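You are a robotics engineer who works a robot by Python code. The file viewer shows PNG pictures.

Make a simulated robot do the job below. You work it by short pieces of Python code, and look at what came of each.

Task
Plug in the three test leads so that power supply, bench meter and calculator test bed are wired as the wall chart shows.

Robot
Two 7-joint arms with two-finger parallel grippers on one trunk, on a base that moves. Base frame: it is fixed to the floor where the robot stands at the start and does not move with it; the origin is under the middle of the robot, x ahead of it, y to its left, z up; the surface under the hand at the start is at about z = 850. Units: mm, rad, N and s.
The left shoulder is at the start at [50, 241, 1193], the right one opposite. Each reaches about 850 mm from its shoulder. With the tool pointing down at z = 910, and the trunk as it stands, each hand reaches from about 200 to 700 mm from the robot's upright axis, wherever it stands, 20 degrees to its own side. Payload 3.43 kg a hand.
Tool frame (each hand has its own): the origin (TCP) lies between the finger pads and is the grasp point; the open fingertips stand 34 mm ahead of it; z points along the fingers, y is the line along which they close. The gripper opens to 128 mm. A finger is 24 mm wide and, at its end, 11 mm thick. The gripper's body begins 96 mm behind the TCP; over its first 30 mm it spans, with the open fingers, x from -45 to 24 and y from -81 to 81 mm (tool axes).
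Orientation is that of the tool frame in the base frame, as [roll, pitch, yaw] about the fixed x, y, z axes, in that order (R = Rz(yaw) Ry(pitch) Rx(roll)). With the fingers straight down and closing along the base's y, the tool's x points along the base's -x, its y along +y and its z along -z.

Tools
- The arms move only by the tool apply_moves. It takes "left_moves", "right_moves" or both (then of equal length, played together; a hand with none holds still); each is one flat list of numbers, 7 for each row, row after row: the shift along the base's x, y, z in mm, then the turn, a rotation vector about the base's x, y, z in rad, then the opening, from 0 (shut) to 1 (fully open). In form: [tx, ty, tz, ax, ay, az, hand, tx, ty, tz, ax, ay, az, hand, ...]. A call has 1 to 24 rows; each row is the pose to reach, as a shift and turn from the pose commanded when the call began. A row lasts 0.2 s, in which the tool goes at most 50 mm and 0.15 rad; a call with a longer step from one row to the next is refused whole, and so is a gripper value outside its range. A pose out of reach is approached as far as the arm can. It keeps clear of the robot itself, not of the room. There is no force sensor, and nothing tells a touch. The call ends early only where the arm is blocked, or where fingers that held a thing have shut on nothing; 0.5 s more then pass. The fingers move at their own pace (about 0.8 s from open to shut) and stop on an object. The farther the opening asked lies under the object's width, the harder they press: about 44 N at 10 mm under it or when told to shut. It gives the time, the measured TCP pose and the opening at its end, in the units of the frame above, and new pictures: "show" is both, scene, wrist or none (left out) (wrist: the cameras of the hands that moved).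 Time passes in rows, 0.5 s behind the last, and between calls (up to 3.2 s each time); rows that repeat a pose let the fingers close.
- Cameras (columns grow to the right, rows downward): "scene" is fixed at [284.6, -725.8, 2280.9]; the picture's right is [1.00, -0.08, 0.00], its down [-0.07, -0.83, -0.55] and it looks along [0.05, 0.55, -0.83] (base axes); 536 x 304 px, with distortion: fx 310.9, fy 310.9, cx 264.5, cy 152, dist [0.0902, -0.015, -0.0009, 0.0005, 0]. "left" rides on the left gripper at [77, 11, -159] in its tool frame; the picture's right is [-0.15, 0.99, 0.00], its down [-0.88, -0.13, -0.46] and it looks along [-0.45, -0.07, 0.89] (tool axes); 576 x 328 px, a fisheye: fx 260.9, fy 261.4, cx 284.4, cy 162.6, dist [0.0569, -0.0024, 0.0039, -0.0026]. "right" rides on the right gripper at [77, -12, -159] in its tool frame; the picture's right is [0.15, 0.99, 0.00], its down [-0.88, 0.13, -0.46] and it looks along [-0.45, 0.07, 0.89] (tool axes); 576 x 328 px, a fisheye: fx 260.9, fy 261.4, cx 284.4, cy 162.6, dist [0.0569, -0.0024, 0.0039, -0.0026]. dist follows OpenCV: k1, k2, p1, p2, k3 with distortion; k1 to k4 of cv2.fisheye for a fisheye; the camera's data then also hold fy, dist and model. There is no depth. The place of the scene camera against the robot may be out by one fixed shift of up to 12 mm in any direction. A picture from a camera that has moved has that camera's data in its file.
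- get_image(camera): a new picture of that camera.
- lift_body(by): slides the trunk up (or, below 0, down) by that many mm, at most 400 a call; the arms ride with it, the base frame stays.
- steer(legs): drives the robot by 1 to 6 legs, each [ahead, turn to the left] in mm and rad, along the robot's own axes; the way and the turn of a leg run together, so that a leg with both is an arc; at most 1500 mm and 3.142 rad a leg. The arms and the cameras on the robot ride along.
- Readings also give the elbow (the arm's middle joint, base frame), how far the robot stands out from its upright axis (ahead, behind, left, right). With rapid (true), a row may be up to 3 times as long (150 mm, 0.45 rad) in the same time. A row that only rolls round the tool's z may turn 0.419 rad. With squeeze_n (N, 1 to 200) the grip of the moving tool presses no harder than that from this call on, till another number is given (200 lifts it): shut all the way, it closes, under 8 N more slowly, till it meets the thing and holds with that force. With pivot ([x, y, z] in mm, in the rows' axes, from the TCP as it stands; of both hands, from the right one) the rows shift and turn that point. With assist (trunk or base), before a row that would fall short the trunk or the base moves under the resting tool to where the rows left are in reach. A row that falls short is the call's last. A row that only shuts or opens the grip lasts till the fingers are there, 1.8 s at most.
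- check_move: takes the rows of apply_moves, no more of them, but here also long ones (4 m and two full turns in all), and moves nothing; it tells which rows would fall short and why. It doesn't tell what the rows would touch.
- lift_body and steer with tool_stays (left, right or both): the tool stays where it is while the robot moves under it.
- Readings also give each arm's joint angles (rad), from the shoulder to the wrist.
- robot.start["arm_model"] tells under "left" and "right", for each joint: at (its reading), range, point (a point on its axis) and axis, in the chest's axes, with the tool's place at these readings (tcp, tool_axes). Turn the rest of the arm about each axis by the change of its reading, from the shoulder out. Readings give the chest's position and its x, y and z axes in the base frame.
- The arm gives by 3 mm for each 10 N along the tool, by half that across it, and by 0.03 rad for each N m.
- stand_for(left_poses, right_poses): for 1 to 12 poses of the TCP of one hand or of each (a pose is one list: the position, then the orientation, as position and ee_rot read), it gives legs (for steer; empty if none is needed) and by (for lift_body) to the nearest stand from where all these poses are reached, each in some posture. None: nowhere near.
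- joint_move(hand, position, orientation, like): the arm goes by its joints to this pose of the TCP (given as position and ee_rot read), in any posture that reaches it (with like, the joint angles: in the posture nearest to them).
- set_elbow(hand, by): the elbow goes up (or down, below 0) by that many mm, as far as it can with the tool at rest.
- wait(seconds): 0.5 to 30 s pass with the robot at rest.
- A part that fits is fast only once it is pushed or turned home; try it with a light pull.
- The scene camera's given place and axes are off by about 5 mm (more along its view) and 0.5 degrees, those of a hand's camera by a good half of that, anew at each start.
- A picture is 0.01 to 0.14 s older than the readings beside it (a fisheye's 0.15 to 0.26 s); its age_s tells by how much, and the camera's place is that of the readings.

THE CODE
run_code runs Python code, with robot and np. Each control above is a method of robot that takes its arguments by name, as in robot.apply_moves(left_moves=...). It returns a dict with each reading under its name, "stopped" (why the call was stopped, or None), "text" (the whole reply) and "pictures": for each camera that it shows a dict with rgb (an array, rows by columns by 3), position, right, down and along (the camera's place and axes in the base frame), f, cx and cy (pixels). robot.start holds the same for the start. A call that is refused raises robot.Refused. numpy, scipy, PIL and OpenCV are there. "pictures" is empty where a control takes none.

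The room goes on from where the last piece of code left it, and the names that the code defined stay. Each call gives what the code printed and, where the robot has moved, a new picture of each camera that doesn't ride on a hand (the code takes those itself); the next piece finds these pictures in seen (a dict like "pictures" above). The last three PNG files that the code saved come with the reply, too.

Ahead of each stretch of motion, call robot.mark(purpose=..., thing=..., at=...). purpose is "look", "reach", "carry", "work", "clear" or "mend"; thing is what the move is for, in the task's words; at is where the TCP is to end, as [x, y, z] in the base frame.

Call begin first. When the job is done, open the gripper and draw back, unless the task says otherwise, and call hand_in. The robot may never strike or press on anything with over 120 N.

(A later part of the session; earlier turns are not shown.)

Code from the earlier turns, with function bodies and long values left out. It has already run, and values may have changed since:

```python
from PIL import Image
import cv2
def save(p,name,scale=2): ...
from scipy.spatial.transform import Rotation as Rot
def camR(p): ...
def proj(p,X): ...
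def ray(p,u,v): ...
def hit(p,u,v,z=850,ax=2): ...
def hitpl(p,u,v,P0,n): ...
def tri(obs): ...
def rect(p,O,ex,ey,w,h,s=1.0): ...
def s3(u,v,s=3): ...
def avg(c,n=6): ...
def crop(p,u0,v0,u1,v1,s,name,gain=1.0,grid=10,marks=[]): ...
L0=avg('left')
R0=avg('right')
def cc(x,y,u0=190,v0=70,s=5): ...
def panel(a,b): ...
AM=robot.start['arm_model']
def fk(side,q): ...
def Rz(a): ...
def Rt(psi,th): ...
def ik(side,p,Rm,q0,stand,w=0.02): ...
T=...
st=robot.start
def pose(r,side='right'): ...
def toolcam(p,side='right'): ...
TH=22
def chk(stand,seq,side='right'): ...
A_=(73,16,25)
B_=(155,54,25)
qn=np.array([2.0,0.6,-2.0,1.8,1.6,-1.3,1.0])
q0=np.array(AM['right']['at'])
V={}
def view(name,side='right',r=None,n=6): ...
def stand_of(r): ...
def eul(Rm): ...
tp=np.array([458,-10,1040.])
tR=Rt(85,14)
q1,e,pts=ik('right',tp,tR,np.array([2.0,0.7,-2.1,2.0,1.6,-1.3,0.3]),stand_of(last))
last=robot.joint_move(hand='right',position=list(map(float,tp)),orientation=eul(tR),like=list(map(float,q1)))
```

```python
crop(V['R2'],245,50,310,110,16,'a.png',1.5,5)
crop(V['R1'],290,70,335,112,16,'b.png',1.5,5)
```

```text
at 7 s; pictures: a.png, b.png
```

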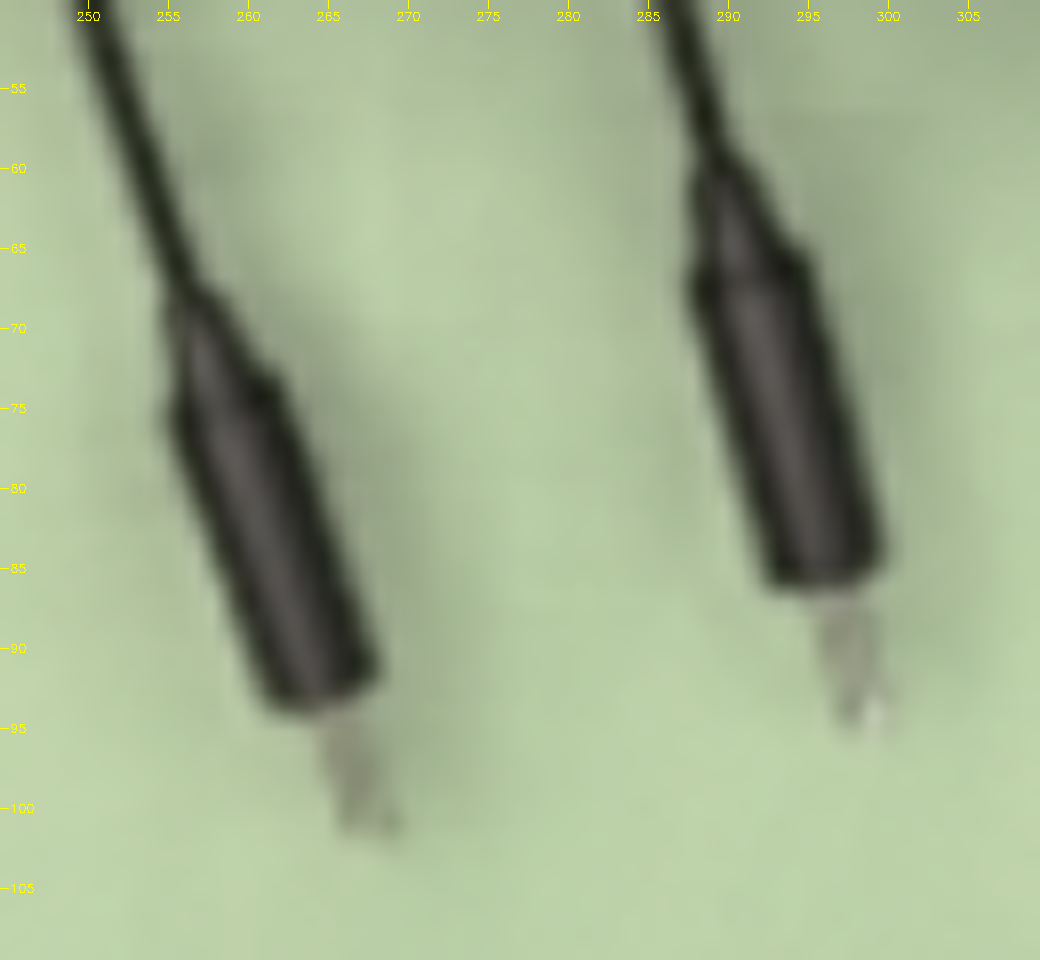

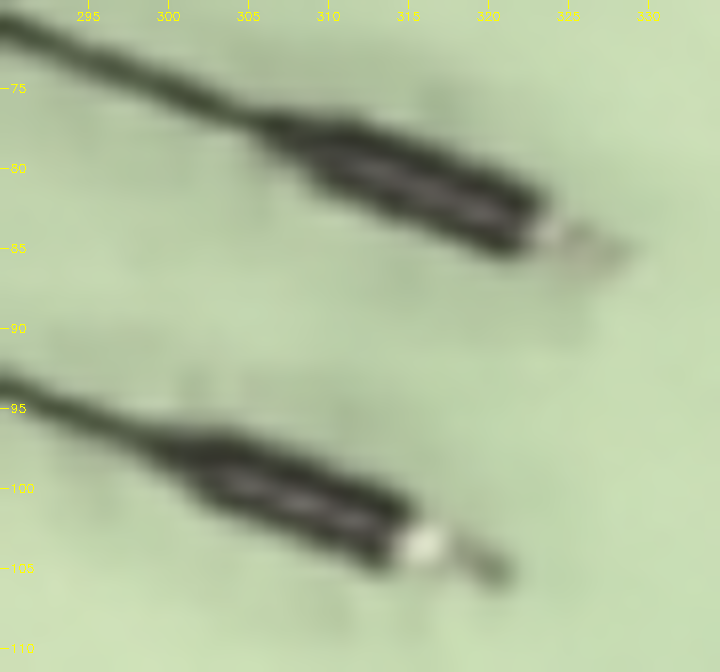

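```python
a=tri([(V['R0'],402.3,138.8),(V['R1'],322.8,83.5),(V['R2'],296.2,85.8)]);print(a)
b=tri([(V['R0'],401.6,155.6),(V['R1'],314.7,103),(V['R2'],264.8,93)]);print(b)
print(tri([(V['R0'],407.7,138.3),(V['R1'],328.8,85.9),(V['R2'],298.8,95.3)]),tri([(V['R0'],406.6,155),(V['R1'],321.5,105.6),(V['R2'],267.8,102)]))
for z in (855,860):
  for f,r_,t in [((296.2,85.8),(291.2,65.6),(298.8,95.3)),((264.8,93),(258.4,73.6),(267.8,102))]:
    F=hit(V['R2'],*f,z=z);Bk=hit(V['R2'],*r_,z=z);Tp=hit(V['R2'],*t,z=z)
    print(F,np.linalg.norm(F-Bk),np.linalg.norm(F-Tp),np.degrees(np.arctan2(*(Tp-Bk)[1::-1])))
print('dia',np.linalg.norm(hit(V['R2'],290,77.5,z=857)-hit(V['R2'],297.8,75.6,z=857)))
from scipy.spatial.transform import Slerp
from scipy.interpolate import PchipInterpolator
CMD={'right':[tp.copy(),tR.copy(),1.0],'left':[np.array([386.6,286.3,1202.5]),Rt(29.4,0),1.0]}
def par_of(Rm):
    # psi, theta for Rt-type orientation
    y=Rm[:,1]; psi=np.degrees(np.arctan2(-y[0],y[1])); d=Rz(psi)[:,0]
    return psi,np.degrees(np.arctan2(Rm[:,2]@d,-Rm[2,2]))
def dense(side,wps,step,rstep):
    p,Rm,g=CMD[side]; K=np.array([list(p)+list(par_of(Rm))+[g]]+[list(w[0])+[w[1],w[2],w[3]] for w in wps],float)
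    def cost(K):
        D=np.diff(K,axis=0); return np.maximum(np.linalg.norm(D[:,:3],axis=1)/step,np.radians(np.hypot(D[:,3],D[:,4]))/rstep)+1e-6
    t=np.r_[0,np.cumsum(cost(K))]; KK=PchipInterpolator(t,K)(np.linspace(0,t[-1],400))
    return KK,np.r_[0,np.cumsum(cost(KK))]
def plan(step=40,rstep=0.135,n=None,ease=True,**W):
    D={s:dense(s,w,step,rstep) for s,w in W.items()}
    c=max(d[1][-1] for d in D.values())
    if n is None: n=int(np.ceil(c+(1 if ease and c>1 else 0)))
    w=np.ones(n)
    if ease and n>2: w[0]=w[-1]=.5
    s=np.cumsum(w)/w.sum()
    return {sd:np.array([[np.interp(x*t[-1],t,K[:,j]) for j in range(6)] for x in s]) for sd,(K,t) in D.items()}
def rows_of(side,K):
    p,Rm,g=CMD[side]; out=[]
    for k in K: out+=list(k[:3]-p)+list(Rot.from_matrix(Rt(k[3],k[4])@Rm.T).as_rotvec())+[min(1,max(0,k[5]))]
    return [float(x) for x in out]
def check(pl):
    print({s:len(K) for s,K in pl.items()},robot.check_move(**{s+'_moves':rows_of(s,K if len(K)<=24 else K[::-2][::-1]) for s,K in pl.items()})['text'])
def go(pl,quiet=False,**kw):
    global last
    n=len(next(iter(pl.values())))
    for i in range(0,n,24):
        last=robot.apply_moves(**{s+'_moves':rows_of(s,K[i:i+24]) for s,K in pl.items()},**kw)
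        for s,K in pl.items():
            k=K[i:i+24][-1]; CMD[s]=[k[:3].copy(),Rt(k[3],k[4]),k[5]]
        if last['stopped']: print('STOPPED',last['text']); break
    for s in pl:
        p,Rm=pose(last,s)
        print(s,'cmd',CMD[s][0],'err',p-CMD[s][0],'rot err mrad',1000*Rot.from_matrix(Rm@CMD[s][1].T).as_rotvec(),'w',last[s+'_width'],'q',last[s+'_joint angles'],'t',last['clock'])
    return last
pl=plan(right=[([448,-2,925],110,22,0.30)],left=[([400,440,1080],0,50,0.4),([415,455,955],-18,72,0.0)])
check(pl)
```

```text
(array([443.1 ,  21.78, 851.61]), [array([-1.8,  0.5]), array([0.5, 1.2]), array([2.6, 1.3])])
(array([484.93,  34.64, 853.2 ]), [array([-1.6,  0.6]), array([0.5, 0.9]), array([2.3, 1.1])])
(array([438.76,  34.38, 853.61]), [array([-1.8,  0.4]), array([0.6, 1.1]), array([2.4, 1.1])]) (array([481.08,  49.43, 851.13]), [array([-1.3,  0.2]), array([0.1, 0.9]), array([1.9, 1.1])])
[446.82  18.64 855.  ] 28.908688938325227 14.427441502134792 107.85375285313883
[487.93  32.29 855.  ] 28.929185419442188 14.148543670163418 107.96380118286424
[447.03  16.39 860.  ] 28.45514816426928 14.201093188640385 107.85375285313881
[487.49  29.83 860.  ] 28.475323081515594 13.926570910982942 107.96380118286423
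dia 10.341671767584689
{'right': 13, 'left': 13} every row is in reach
at 7 s; pictures: scene
```

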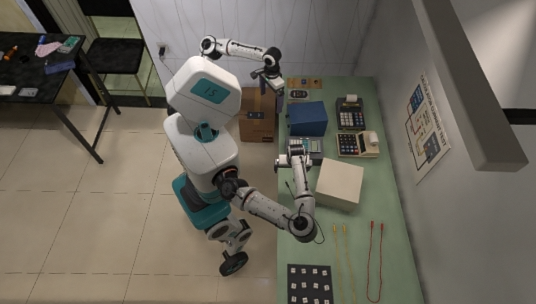

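```python
robot.mark(purpose='reach',thing='black test lead, first plug',at=[452,-6,886])
pl=plan(right=[([456,-17,920],108,22,0.28)],left=[([400,440,1080],0,50,0.4),([415,455,955],-18,72,0.0)])
go(pl)
view('R3');view('L3','left');save(V['R3'],'a.png',3);save(V['L3'],'b.png',3)
```

```text
right cmd [456. -17. 920.] err [-0.5  0.   0.8] rot err mrad [-0.14  0.53  0.86] w 35.7 q [1.894, 1.325, -2.136, 2.274, 1.655, -0.983, -0.51] t 10.3
left cmd [415. 455. 955.] err [ 1.1  1.1 -1.5] rot err mrad [ 5.   -3.11 -0.75] w 0.0 q [1.585, 1.173, -2.152, 1.838, 0.956, 0.257, 0.398] t 10.3
at 10 s; pictures: scene, a.png, b.png
```

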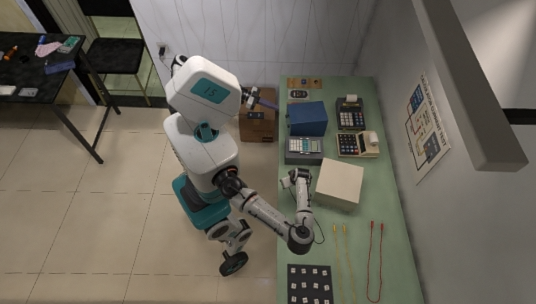

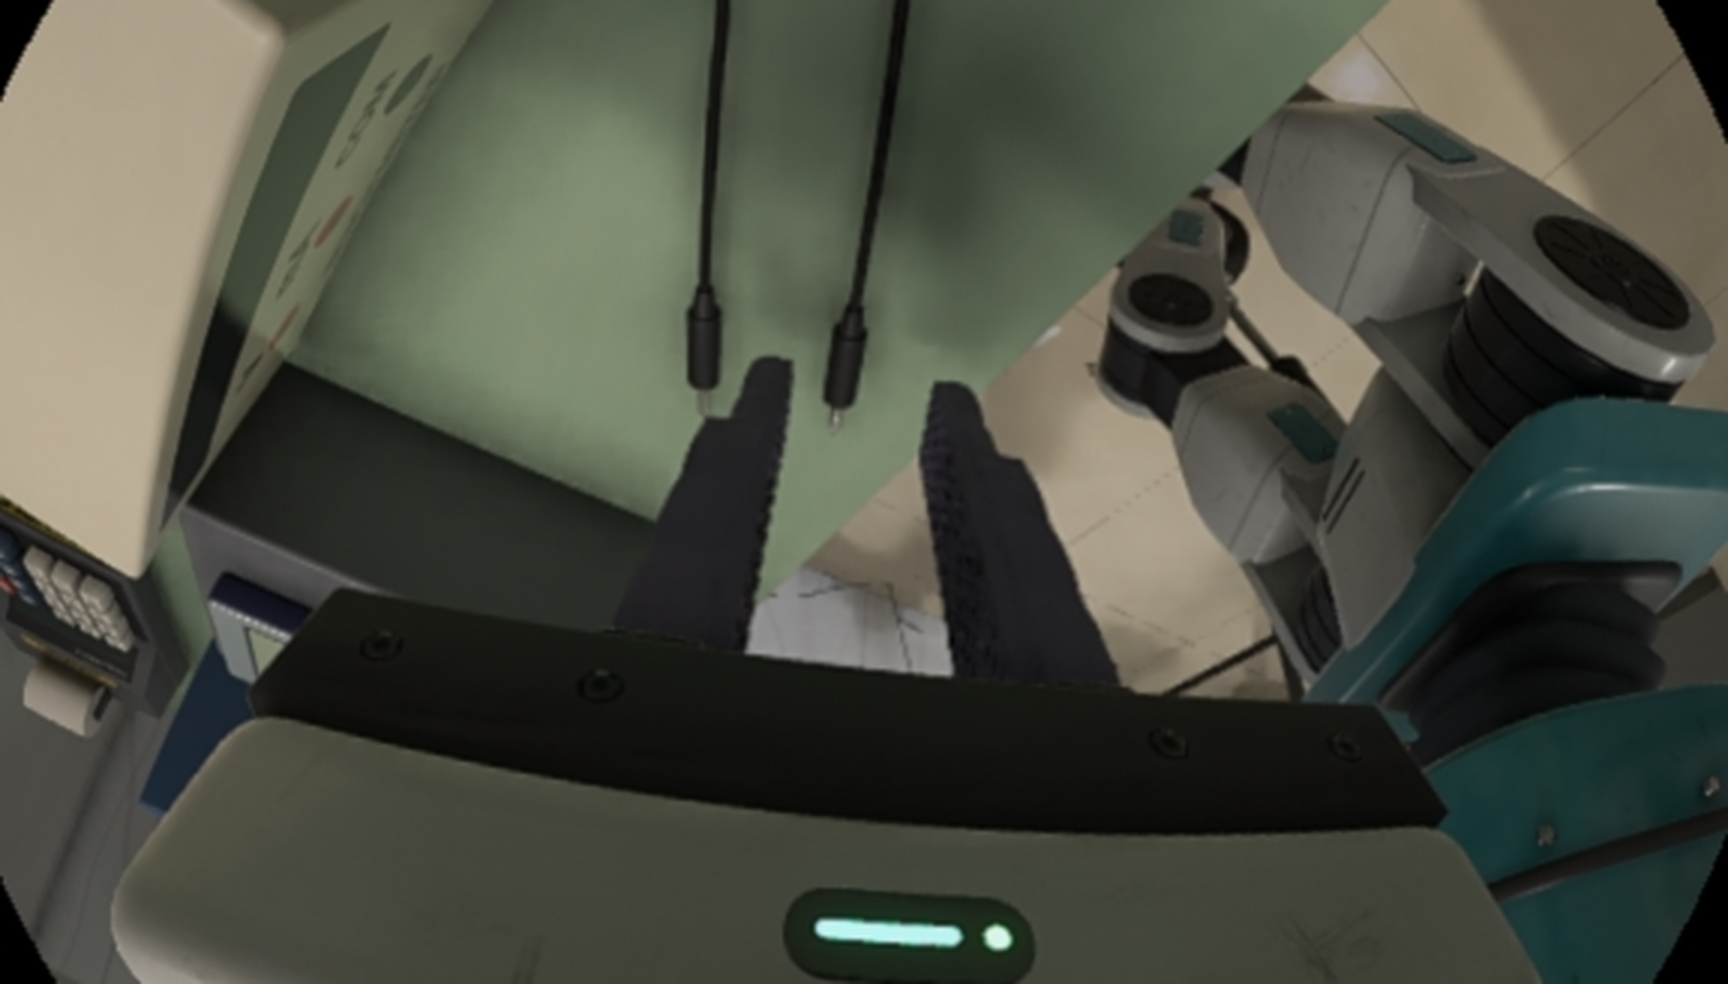

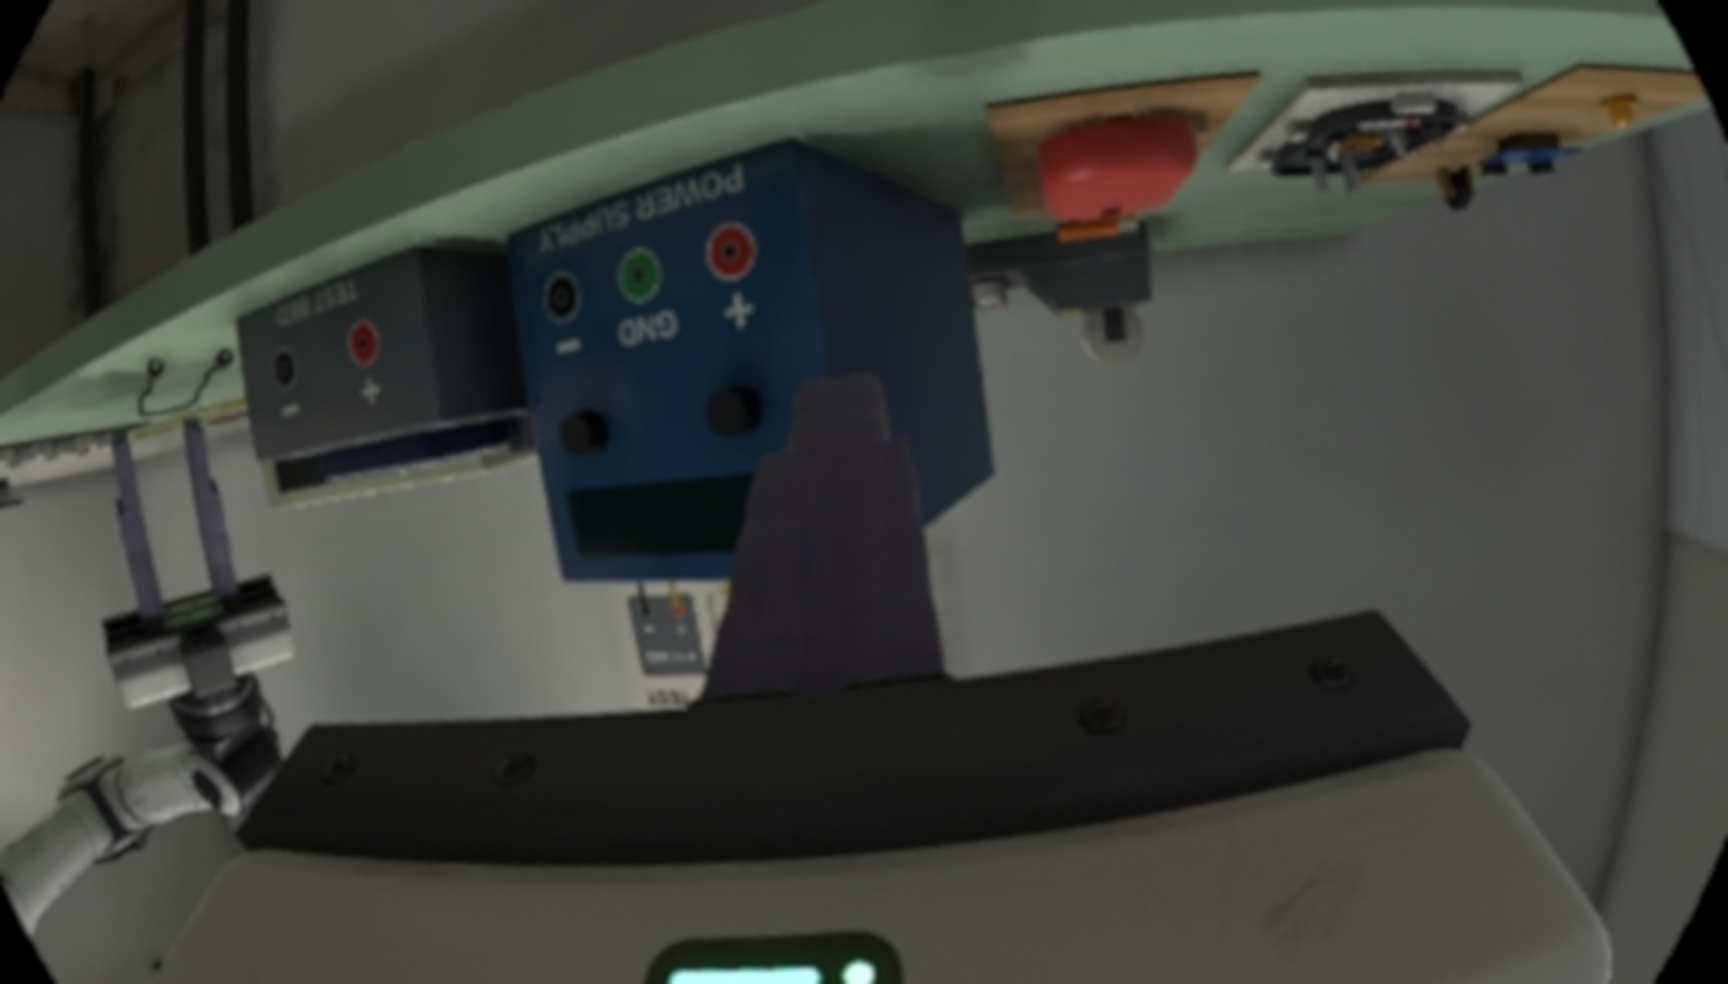

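```python
def t3(*o): 
    X,r=tri([(V[n],*s3(u,v)) for n,u,v in o]); return X,np.abs(r).max()
def t3b(*o):
    X,r=tri([(V[n],*s3(u,v,2 if n in('R1','L1') else 3)) for n,u,v in o]); return X,np.abs(r).max()
print('bed TR',t3b(('R2',861,532),('L3',257,459),('L0',953,273)))
print('bed TL',t3b(('L3',443,420),('L0',1182,274),('L1',516,227)))
print('bed BR',t3b(('R2',864,437),('L3',237,316),('L0',940,251)))
print('bed back TR',t3b(('R3',181,507),('L0',949,569)))
print('met TR',t3b(('R2',495,38),('R3',281,40),('L0',616,527)))
print('met TL',t3b(('R3',142,576),('L0',931,590),('R1',585,384)))
print('met back TR',hit(V['L1'],*s3(101,358,2),z=942))
print('ps TR',t3b(('L3',565,580),('L0',1276,353)))
print('ps BL',t3b(('L3',795,140),('L0',1347,267)))
NOM={}
for s in('left','right'):
    o=[]
    for n,p in V.items():
        if p['side']==s:
            t,Rm=pose(p['rd'],s); o.append(np.r_[Rm.T@(p['position']-t),Rot.from_matrix(Rm.T@camR(p).T).as_rotvec()*1000])
    print(np.array(o))
crop(V['R3'],215,85,345,165,11,'a.png',1.6,10)
crop(V['L3'],20,40,280,160,6,'b.png',1.6,10)
```

```text
bed TR (array([452.13, 124.63, 920.52]), np.float64(1.4))
bed TL (array([461.3 , 263.35, 920.88]), np.float64(6.0))
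bed BR (array([452.6 , 125.2 , 848.12]), np.float64(1.0))
bed back TR (array([647.52, 105.64, 921.49]), np.float64(1.8))
met TR (array([564.1 , -92.12, 960.19]), np.float64(3.9))
met TL (array([637.48,  90.25, 954.68]), np.float64(1.8))
met back TR [ 760.24 -183.64  942.  ]
ps TR (array([495.46, 286.24, 997.91]), np.float64(0.2))
ps BL (array([489.33, 423.91, 852.62]), np.float64(0.2))
[[  77.14   10.05 -158.98 -350.76 -403.92 1681.02]
 [  77.55   11.78 -159.22 -350.85 -405.28 1680.8 ]
 [  76.94   11.93 -158.43 -347.73 -405.57 1682.06]]
[[  77.78  -11.37 -157.42 -390.18 -336.15 1395.23]
 [  77.87   -9.68 -157.44 -390.73 -338.51 1395.14]
 [  78.22  -12.31 -156.05 -391.82 -335.22 1395.18]
 [  77.62  -12.36 -157.56 -390.02 -338.37 1392.92]]
at 10 s; pictures: a.png, b.png
```

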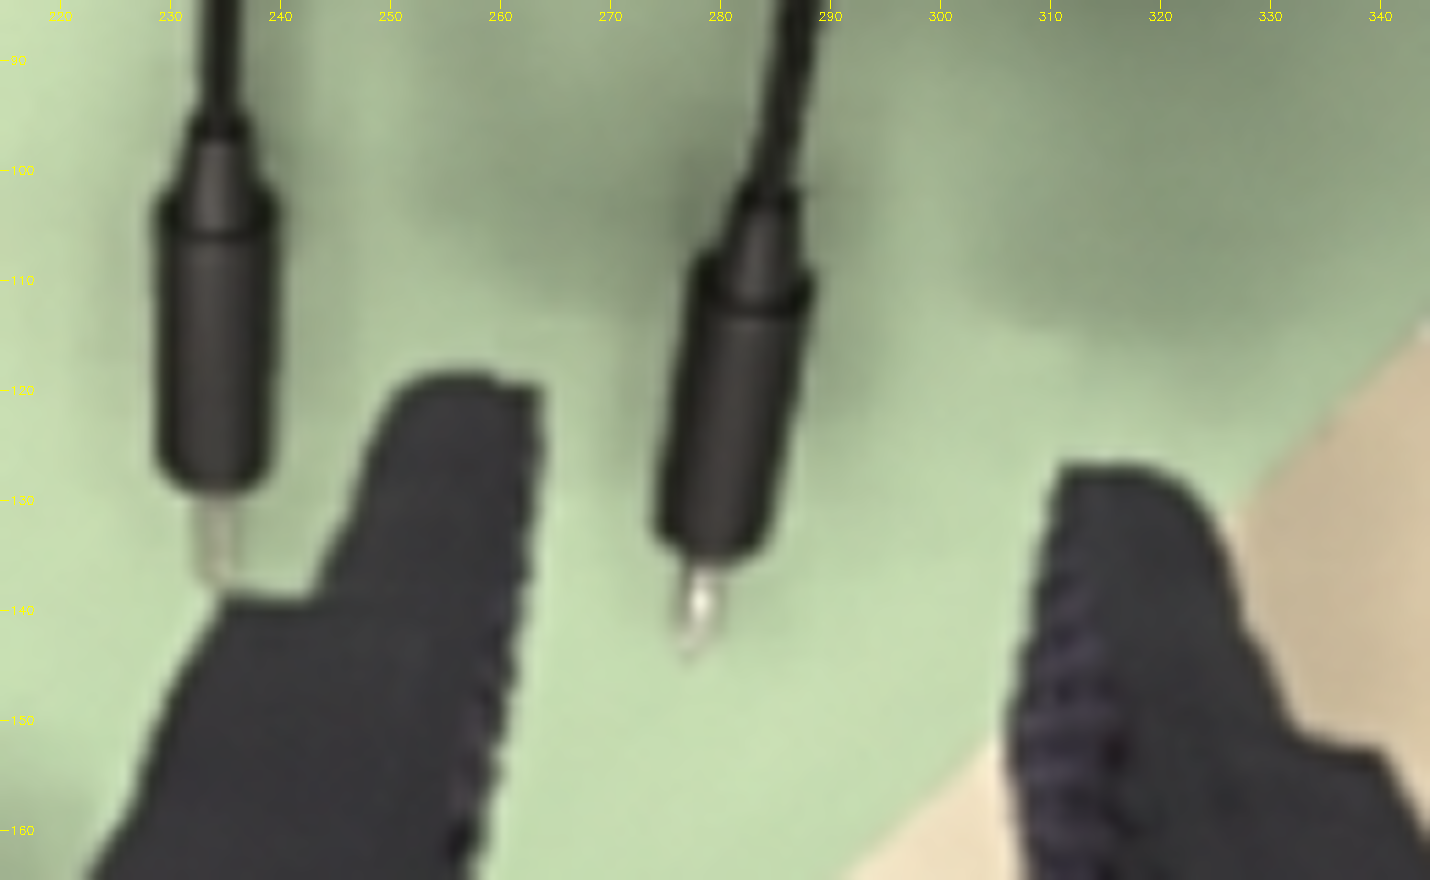

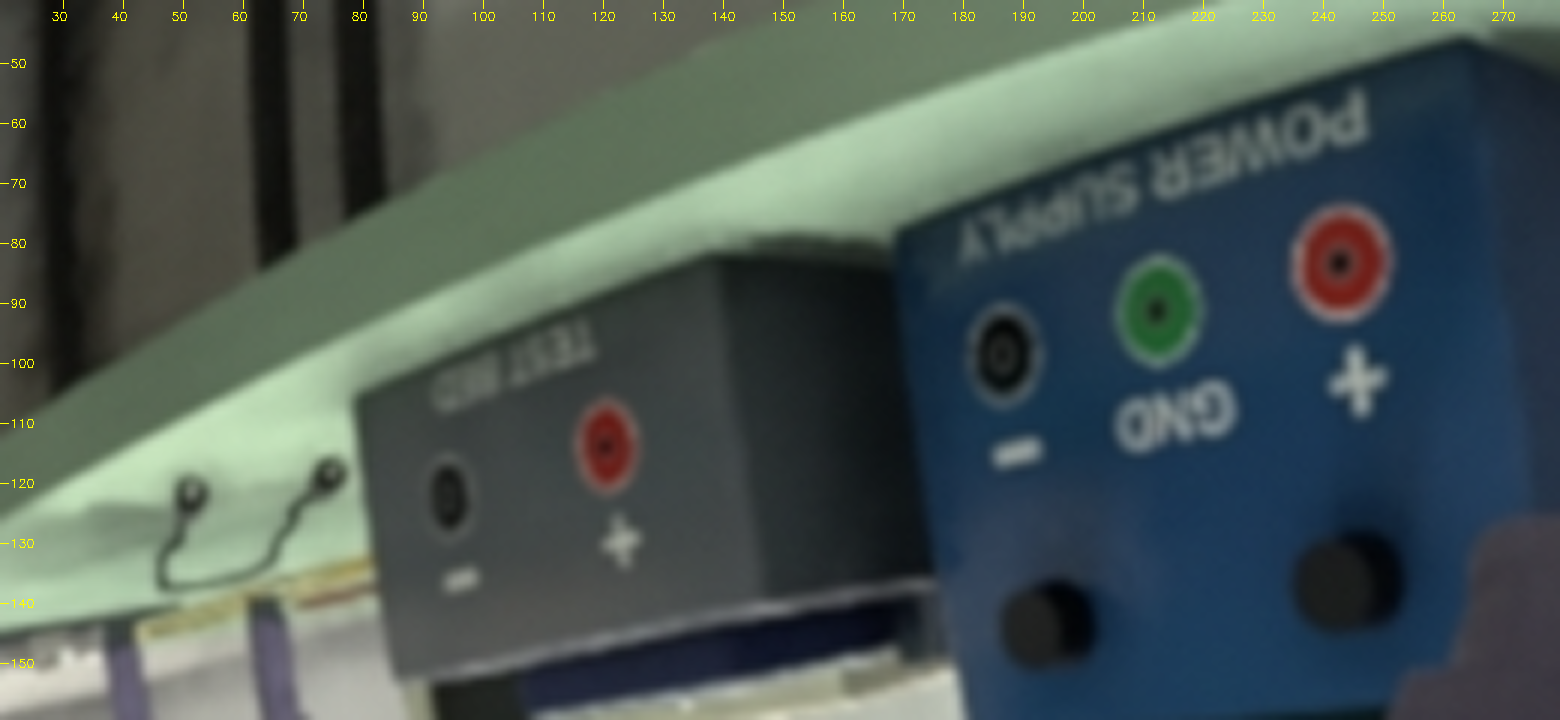

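```python
from scipy.ndimage import map_coordinates, gaussian_filter
from scipy.spatial import ConvexHull
MT={'left':(np.array([77.2,11.3,-158.9]),Rot.from_rotvec([-.3498,-.4049,1.6813]).as_matrix()),'right':(np.array([77.8,-11.4,-157.3]),Rot.from_rotvec([-.3907,-.3371,1.3946]).as_matrix())}
def rv(v): return cv2.Rodrigues(np.asarray(v,float))[0]
def rz(a): c,s=np.cos(np.radians(a)),np.sin(np.radians(a)); return np.array([[c,-s,0],[s,c,0],[0,0,1.]])
def ry(a): c,s=np.cos(np.radians(a)),np.sin(np.radians(a)); return np.array([[c,0,s],[0,1.,0],[-s,0,c]])
X={};PR={}
def addp(k,v,sig): X[k]=np.array(v,float); PR[k]=(X[k].copy(),np.broadcast_to(np.array(sig,float),X[k].shape).copy())
for s in MT: addp('he_'+s,[0]*7,[2.5]*3+[6]*3+[1.5])
addp('tab',[850,405,-6.4],[5,20,3])
addp('met',[603,-2,-21.3,200,200,105],[20,20,5,20,20,20]);addp('bed',[459,194,-6,197,140,71],[20,20,5,20,20,20]);addp('ps',[493,356,3,200,140,148],[20,20,5,30,20,20])
addp('s_met',[0,50,30],[.3,3,3]);addp('s_bed',[0,31,30],[.3,3,3]);addp('s_ps',[0,42,30],[.3,3,3]);addp('s_out',[.5],[.4])
addp('fin',[11,34],[1,.5]);addp('plug',[5.2,28,15],[1,2,2])
addp('k1',[444,20,108],[9,9,5]);addp('k2',[486,33,108],[9,9,5])
SOCK={'com':('met',-1),'mA':('met',0),'V':('met',1),'bed-':('bed',-1),'bed+':('bed',1),'ps-':('ps',-1),'gnd':('ps',0),'ps+':('ps',1)}
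def regview(n,plugs=()):
    p=V[n];s=p['side'];t,Rm=pose(p['rd'],s)
    R2=camR(p).T@MT[s][1].T; Ra=Rot.from_matrix([Rm,R2]).mean().as_matrix(); t2=p['position']-Ra@MT[s][0]
    p['t0']=(t+t2)/2;p['R0']=Ra;p['w']=p['rd'][s+'_width'];p['plugs']=list(plugs);p.setdefault('alias',dict(ALIAS))
    addp('v_'+n,[0]*6,[.5]*3+[.8]*3)
ALIAS={}
def toolp(n):
    p=V[n];d=X['v_'+n]; return p['t0']+d[:3],rv(d[3:]/1000)@p['R0']
def cam(n):
    p=V[n];s=p['side'];t,Rm=toolp(n);h=X['he_'+s]
    C=Rm@rv(h[3:6]/1000)@MT[s][1]
    return dict(rgb=p['rgb'],position=t+Rm@(MT[s][0]+h[:3]),right=C[:,0],down=C[:,1],along=C[:,2],f=p['f']*(1+h[6]/1000),fy=p['fy']*(1+h[6]/1000),cx=p['cx'],cy=p['cy'],dist=p['dist'],model=p['model'])
def world(n,o,L):
    al=V[n]['alias'] if n else ALIAS
    if o in('met','bed','ps'):
        b=X[o];q=X[al.get(o,o)]; return (L*b[3:])@rz(q[2]).T+[q[0],q[1],X['tab'][0]]
    if o=='tab': t=X['tab']; return L@rz(t[2]).T+[t[1],0,t[0]]
    if o in SOCK:
        k,i=SOCK[o];b=X[al.get(k,k)];s=X['s_'+k]; return (L+[-X['s_out'][0],s[0]+i*s[1],s[2]])@rz(b[2]).T+[b[0],b[1],X['tab'][0]]
    if o=='fin':
        t,Rm=toolp(n); return (L*[X['fin'][0],V[n]['w']/2,1]+[0,0,X['fin'][1]])@Rm.T+t
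    r,l,lp=X['plug']; Q=L*[1,r,r]; Q[:,0]*=np.where(L[:,0]<0,l,lp); b=X[o]
    return Q@rz(b[2]).T+[b[0],b[1],X['tab'][0]+r]
def sock(o,n=None): return world(n,o,np.zeros((1,3)))[0]
def raybox(O,Pts,lo,hi):
    D=Pts-O; D=np.where(np.abs(D)<1e-9,1e-9,D); a=(lo-O)/D;b=(hi-O)/D
    t0=np.minimum(a,b).max(1);t1=np.maximum(a,b).min(1); return (t0<t1)&(t0<1)&(t1>0)
def visible(n,Pw,c):
    O=c['position'];ok=np.ones(len(Pw),bool);uv=proj(c,Pw)
    ok&=(uv[:,0]>5)&(uv[:,0]<570)&(uv[:,1]>4)&(uv[:,1]<322)&(np.hypot(uv[:,0]-284,uv[:,1]-162)<295)
    for k in('met','bed','ps'):
        b=X[k];T0=np.array([b[0],b[1],X['tab'][0]]);B=rz(b[2])
        ok&=~raybox((O-T0)@B,(Pw-T0)@B,np.array([.7,-b[4]/2+.7,-5]),np.array([b[3]-.7,b[4]/2-.7,b[5]-.7]))
    for s in('left','right'):
        t,Rm=toolp(n) if s==V[n]['side'] else pose(V[n]['rd'],s); w=V[n]['rd'][s+'_width']/2
        for lo,hi in [([-15,w-3,-100],[16,w+21,38]),([-15,-w-21,-100],[16,-w+3,38]),([-50,-86,-135],[27,86,-88]),([-60,-50,-300],[45,50,-130])]+([([0,-35,-200],[105,35,-130])] if s!=V[n]['side'] else []):
            ok&=~raybox((O-t)@Rm,(Pw-t)@Rm,np.array(lo),np.array(hi))
    return ok
def samp(img,uv): return np.stack([map_coordinates(img[...,i],[uv[...,1],uv[...,0]],order=3,mode='nearest') for i in range(3)],-1)
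def findedge(img,uv,nr,rng,thr=3):
    s=np.arange(-rng-.5,rng+.51,.125); tg=np.stack([-nr[:,1],nr[:,0]],1)
    pr=samp(img,uv[:,None,None]+s[None,:,None,None]*nr[:,None,None]+np.array([-1,0,1.])[None,None,:,None]*tg[:,None,None]).mean(2)
    g=np.linalg.norm(pr[:,8:]-pr[:,:-8],axis=2)/1.73; sc=s[4:-4]; i=g.argmax(1); gm=g.max(1)
    w=np.clip(g-.6*gm[:,None],0,None)*(np.abs(sc[None]-sc[i][:,None])<1.6); off=(w*sc).sum(1)/(w.sum(1)+1e-9)
    return off,(gm>thr)&(i>2)&(i<len(sc)-3),gm
def sockfind(n,o,c,rng=3):
    g=np.arange(-16,16.01,.25); yy,zz=np.meshgrid(g,g); L=np.stack([0*yy,yy,zz],-1).reshape(-1,3)
    I=samp(c['rgb'],proj(c,world(n,o,L)).reshape(len(g),len(g),2)); m=len(g)//2; R_=42
    msk=(np.hypot(yy,zz)<10.5)[m-R_:m+R_+1,m-R_:m+R_+1]; k=int(rng*4); E=np.zeros((2*k+1,2*k+1))
    for a in range(-k,k+1):
        for b in range(-k,k+1):
            J=I[m+a-R_:m+a+R_+1,m+b-R_:m+b+R_+1]; E[a+k,b+k]=((J-J[::-1,::-1])[msk]**2).mean()/(J[msk].var(0).mean()*2+1e-6)
    a,b=np.unravel_index(E.argmin(),E.shape)
    if min(a,b)==0 or max(a,b)==2*k: return None
    da=.5*(E[a-1,b]-E[a+1,b])/(E[a-1,b]+E[a+1,b]-2*E[a,b]);db=.5*(E[a,b-1]-E[a,b+1])/(E[a,b-1]+E[a,b+1]-2*E[a,b])
    return proj(c,world(n,o,np.array([[0,(b+db-k)/4,(a+da-k)/4]])))[0],E[a,b]
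OB={};MAN={}
def measure(n,rng=3,srng=3):
    c=cam(n);img=c['rgb'];ob=[]
    def edge(o,L,dL,sig,vis=True):
        Pw=world(n,o,L);uv=proj(c,Pw);tg=proj(c,world(n,o,L+dL*1e-3))-uv;tg/=np.linalg.norm(tg,axis=1)[:,None]+1e-12;nr=np.stack([tg[:,1],-tg[:,0]],1)
        ok=visible(n,Pw,c) if vis else np.ones(len(L),bool)
        if not ok.any(): return
        L,uv,nr=L[ok],uv[ok],nr[ok];off,ok,gm=findedge(img,uv,nr,rng)
        if ok.any(): ob.append((o,L[ok],nr[ok],((uv*nr).sum(1)+off)[ok],sig*np.sqrt(1+(8/gm[ok])**2)))
    ts=np.linspace(.06,.94,9)[:,None]
    for k in('met','bed','ps'):
        cs=[(0,-.5),(0,.5),(1,.5),(1,-.5)]
        for i in range(4):
            a,b=cs[i],cs[(i+1)%4]
            for A,B,sg in [(a+(0,),b+(0,),.8),(a+(1,),b+(1,),.6),(a+(0,),a+(1,),.6)]:
                A=np.array(A,float);B=np.array(B,float);edge(k,A+ts*(B-A),B-A,sg)
    edge('tab',np.array([[0,y,0.] for y in range(-600,760,50)]),np.array([0,100,0]),.8)
    for o in V[n]['plugs']:
        b=X[o];v=rz(b[2]).T@(c['position']-world(n,o,np.zeros((1,3)))[0]);ph=np.arctan2(v[2],v[1])
        if abs(v[0])/np.linalg.norm(v)>.85: continue
        for sg in(1,-1): edge(o,np.array([[x,np.cos(ph+sg*np.pi/2),np.sin(ph+sg*np.pi/2)] for x in(-.2,-.4,-.6,-.8)]),np.array([1,0,0]),.3,vis=V[n].get('pv',True))
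    for o in SOCK:
        Pw=world(n,o,np.array([[-.3,0,0],[-.3,9,0],[-.3,-9,0],[-.3,0,9],[-.3,0,-9.]]));v=c['position']-Pw[0];cs=-(v@rz(X[SOCK[o][0]][2])[:,0])/np.linalg.norm(v)
        if o not in V[n].get('skip',()) and cs>.2 and visible(n,Pw,c).all():
            r=sockfind(n,o,c,srng)
            if r and r[1]<.12: ob.append((o,np.zeros((2,3)),np.eye(2),r[0],np.ones(2)*(.15 if cs>.45 and r[1]<.04 else .3)))
    OB[n]=ob
def man(n,o,L,uv,sig=.4): MAN.setdefault(n,[]).append((o,np.array([L,L],float),np.eye(2),np.array(uv,float),np.ones(2)*sig))
def vres(n):
    ob=OB[n]+MAN.get(n,[]); uv=proj(cam(n),np.vstack([world(n,o[0],o[1]) for o in ob]))
    return ((uv*np.vstack([o[2] for o in ob])).sum(1)-np.concatenate([o[3] for o in ob]))/np.concatenate([o[4] for o in ob])
def solve(views=None,keys=None,it=4):
    global SD
    views=views or list(OB); keys=keys or [k for k in X if not k.startswith('v_') or k[2:] in views]
    idx=[(k,i) for k in keys for i in range(len(X[k]))]
    for _ in range(it):
        H=np.diag([1/PR[k][1][i]**2 for k,i in idx]);g=np.array([(X[k][i]-PR[k][0][i])/PR[k][1][i]**2 for k,i in idx])
        for n in views:
            r=vres(n);J=np.zeros((len(r),len(idx)))
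            for j,(k,i) in enumerate(idx):
                if k.startswith('v_') and k[2:] not in (n,V[n].get('mate')): continue
                X[k][i]+=1e-3;J[:,j]=(vres(n)-r)/1e-3;X[k][i]-=1e-3
            w=1/(1+(r/1.5)**2);H+=J.T@(J*w[:,None]);g+=J.T@(w*r)
        d=np.linalg.solve(H,-g)
        for (k,i),x in zip(idx,d): X[k][i]+=x
    sd=np.sqrt(np.diag(np.linalg.inv(H)));SD={k:np.array([s for (kk,i),s in zip(idx,sd) if kk==k]) for k in keys}
def report(keys=None):
    for k in keys or SD: print(k,X[k],'+-',SD.get(k))
def overlay(n,s=3):
    c=cam(n);a=cv2.resize(np.clip(c['rgb']*1.3,0,255).astype(np.uint8),None,fx=s,fy=s,interpolation=cv2.INTER_CUBIC)
    for o,L,nr,m,sg in OB[n]+MAN.get(n,[]):
        uv=proj(c,world(n,o,L));e=m-(uv*nr).sum(1)
        for q,nn,ee in zip(uv,nr,e):
            p1=(q+.5)*s;cv2.circle(a,tuple(p1.astype(int)),2,(0,255,255),-1);cv2.line(a,tuple(p1.astype(int)),tuple((p1+nn*ee*s*6).astype(int)),(255,0,0),1)
    return a
for n in V: regview(n,['k1','k2'] if n!='R0' else ['k1'])
V['R3']['pv']=False
man('R1','k1',[0,0,0],(322.8,83.5));man('R1','k2',[0,0,0],(314.7,103));man('L0','k1',[1,0,0],(264.7,85.5),.7);man('L0','k2',[1,0,0],(276.3,104.5),.7)
man('R2','k1',[0,0,1],(296.3,86.3),.5);man('R2','k2',[0,0,1],(264.7,93.7),.5);man('R3','k1',[0,0,1],(278.7,135.9));man('R3','k2',[0,0,1],(233,129.5),.6)
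man('R3','k1',[-1,0,1],(282.9,113.1));man('R3','k2',[-1,0,1],(233.2,106.1),.6);man('R3','k1',[1,0,0],(277.3,143.9),.6);man('R2','k1',[1,0,0],(298.8,95.3),.6);man('R2','k2',[1,0,0],(267.8,102),.6)
man('L3','k1',[-.5,0,0],(51.3,122.0),.4);man('L3','k2',[-.5,0,0],(74.3,118.8),.4)
man('R3','fin',[1,-1,0],(263.8,119.4));man('R3','fin',[1,1,0],(310.9,126.5));man('R3','fin',[-1,1,0],(305.8,149.5),.8)
crop(V['R2'],175,100,225,150,14,'a.png',1.8,5);crop(V['R2'],345,125,395,175,14,'b.png',1.8,5)
import time;t0=time.time()
for rng in(5,3,2):
    for n in V: measure(n,rng,4.5 if rng>2 else 3)
    solve()
report();print(time.time()-t0)
Image.fromarray(np.vstack([np.hstack([overlay(n,2) for n in r]) for r in [('R1','R2'),('R3','L3'),('L0','L1')]])).save('c.png')
```

```text
he_left [-2.04  0.91  0.53 -1.26  0.94 -2.92  1.14] +- [0.84 0.93 1.01 1.33 1.59 1.28 1.32]
he_right [-1.19 -0.92 -4.33 -1.35 -7.96  1.15  2.19] +- [0.58 0.48 0.76 1.18 1.59 1.57 1.2 ]
tab [852.68 404.67  -6.25] +- [0.6  0.44 0.09]
met [602.44   1.66 -21.37 196.99 198.37 107.13] +- [0.47 0.56 0.12 0.82 0.64 0.39]
bed [460.57 195.43  -6.44 196.27 137.91  74.78] +- [0.43 0.64 0.13 0.61 0.42 0.31]
ps [493.69 354.77   2.92 196.92 138.6  148.07] +- [0.55 0.86 0.2  3.01 0.63 0.48]
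s_met [-0.2  49.82 32.57] +- [0.22 0.17 0.46]
s_bed [-0.08 29.96 33.12] +- [0.26 0.32 0.29]
s_ps [-0.01 39.94 33.26] +- [0.27 0.32 0.3 ]
s_out [0.88] +- [0.2]
fin [10.5  33.97] +- [0.35 0.49]
plug [ 5.14 28.05 15.49] +- [0.05 0.5  0.57]
k1 [447.69  22.24 108.03] +- [0.4  0.58 0.47]
k2 [489.53  35.58 107.79] +- [0.41 0.61 0.55]
v_L0 [-0.28 -0.27 -0.17  0.08  0.56 -1.35] +- [0.4  0.43 0.44 0.75 0.75 0.68]
v_R0 [ 0.18 -0.42 -0.38 -1.06  0.15  0.71] +- [0.43 0.44 0.47 0.74 0.75 0.72]
v_R1 [-0.22  1.16  0.19  0.84  0.22  0.67] +- [0.39 0.39 0.45 0.74 0.74 0.76]
v_L1 [-0.17  0.74  0.06  0.25 -0.05  0.67] +- [0.41 0.41 0.43 0.74 0.74 0.69]
v_R2 [ 0.27 -0.28 -0.3   0.12  0.38 -1.19] +- [0.31 0.35 0.38 0.77 0.75 0.75]
v_R3 [ 0.37 -0.55  0.41 -0.17  0.21 -0.08] +- [0.35 0.39 0.39 0.78 0.76 0.76]
v_L3 [-0.17 -0.4   0.16 -0.84 -0.09 -0.03] +- [0.47 0.45 0.44 0.73 0.77 0.75]
40.98175287246704
at 10 s; pictures: a.png, b.png
```

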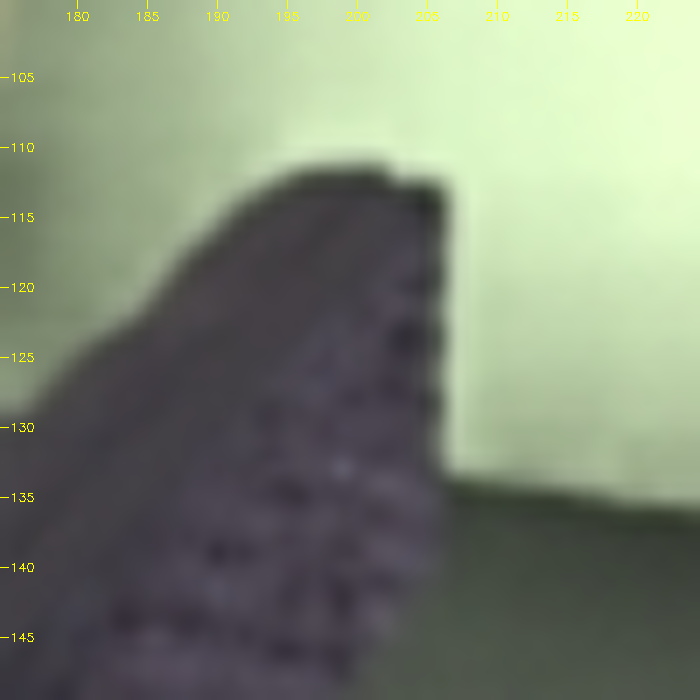

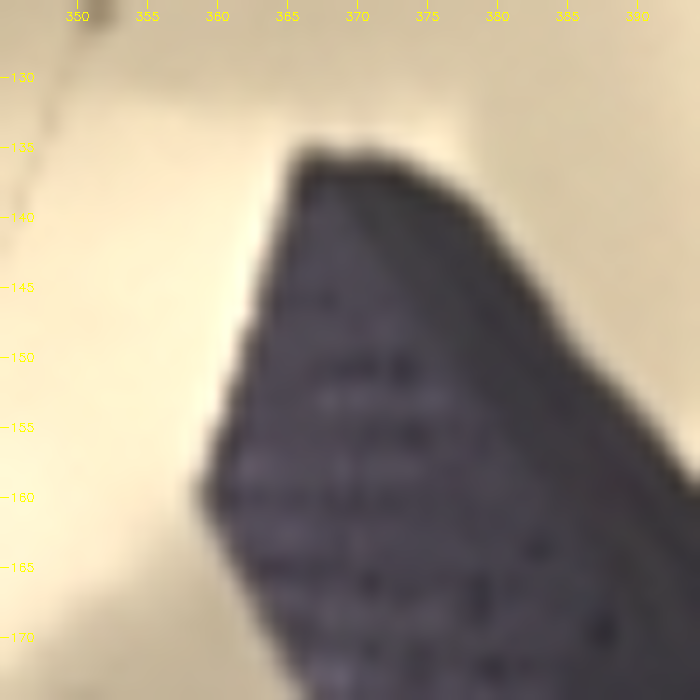

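```python
man('R2','fin',[1,-1,0],(206.7,112.2));man('R2','fin',[1,1,0],(365.4,134.9));man('R2','fin',[-1,1,0],(358.5,159.6))
from scipy.ndimage import spline_filter
_sp={}
def samp(img,uv):
    k=id(img)
    if k not in _sp: _sp[k]=(img,[spline_filter(img[...,i].astype(float),3,mode='mirror') for i in range(3)])
    return np.stack([map_coordinates(_sp[k][1][i],[uv[...,1],uv[...,0]],order=3,mode='mirror',prefilter=False) for i in range(3)],-1)
solve();report(['he_right','tab','fin','plug','k1','s_bed','s_ps'])
for n in V: r=vres(n);print(n,len(r),np.median(np.abs(r)).round(2),[o[0] for o in OB[n] if o[0] in SOCK], r[-2*len(MAN.get(n,[])):] if n in MAN else '')
Image.fromarray(np.vstack([overlay(n,2) for n in ('R3','L3')])).save('a.png')
Image.fromarray(np.vstack([overlay(n,2) for n in ('R2','L1')])).save('b.png')
mk=proj(cam('L3'),world('R3','fin',np.array([[1,1,0],[1,-1,0],[-1,1,0],[-1,-1,0.]])))
crop(V['L3'],28,110,88,160,16,'c.png',1.8,5,mk);
```

```text
he_right [-1.13 -1.04 -3.2  -1.41 -8.46  0.83  2.05] +- [0.51 0.37 0.66 1.14 1.54 1.48 1.2 ]
tab [852.22 404.77  -6.24] +- [0.58 0.42 0.08]
fin [11.09 33.52] +- [0.3  0.46]
plug [ 5.13 28.   15.47] +- [0.05 0.5  0.57]
k1 [447.76  22.25 108.05] +- [0.37 0.57 0.47]
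s_bed [-0.07 29.92 33.1 ] +- [0.26 0.32 0.29]
s_ps [-0.02 39.9  33.25] +- [0.27 0.32 0.3 ]
L0 181 0.3 ['com', 'mA', 'V'] [ 1.4  -1.06 -0.56  0.07]
R0 128 0.39 ['com'] 
R1 107 0.41 ['com'] [-0.79  0.58 -0.57 -0.16]
L1 170 0.25 ['com', 'mA', 'V', 'bed-'] 
R2 91 0.42 ['com', 'mA', 'V'] [-0.11  1.36 -1.07  0.58  0.1   0.24 -0.05  0.04  1.68  0.83 -0.51 -0.48
 -0.77 -2.2 ]
R3 62 0.33 [] [ 0.48 -0.08  0.14  0.26 -0.32 -0.19 -0.04  0.33  0.16 -0.93  3.48  0.74
 -1.52 -1.11 -0.68  2.26]
L3 138 0.35 ['bed-', 'bed+', 'ps-', 'gnd', 'ps+'] [ 0.09  2.44 -0.62  1.6 ]
at 10 s; pictures: a.png, b.png, c.png
```

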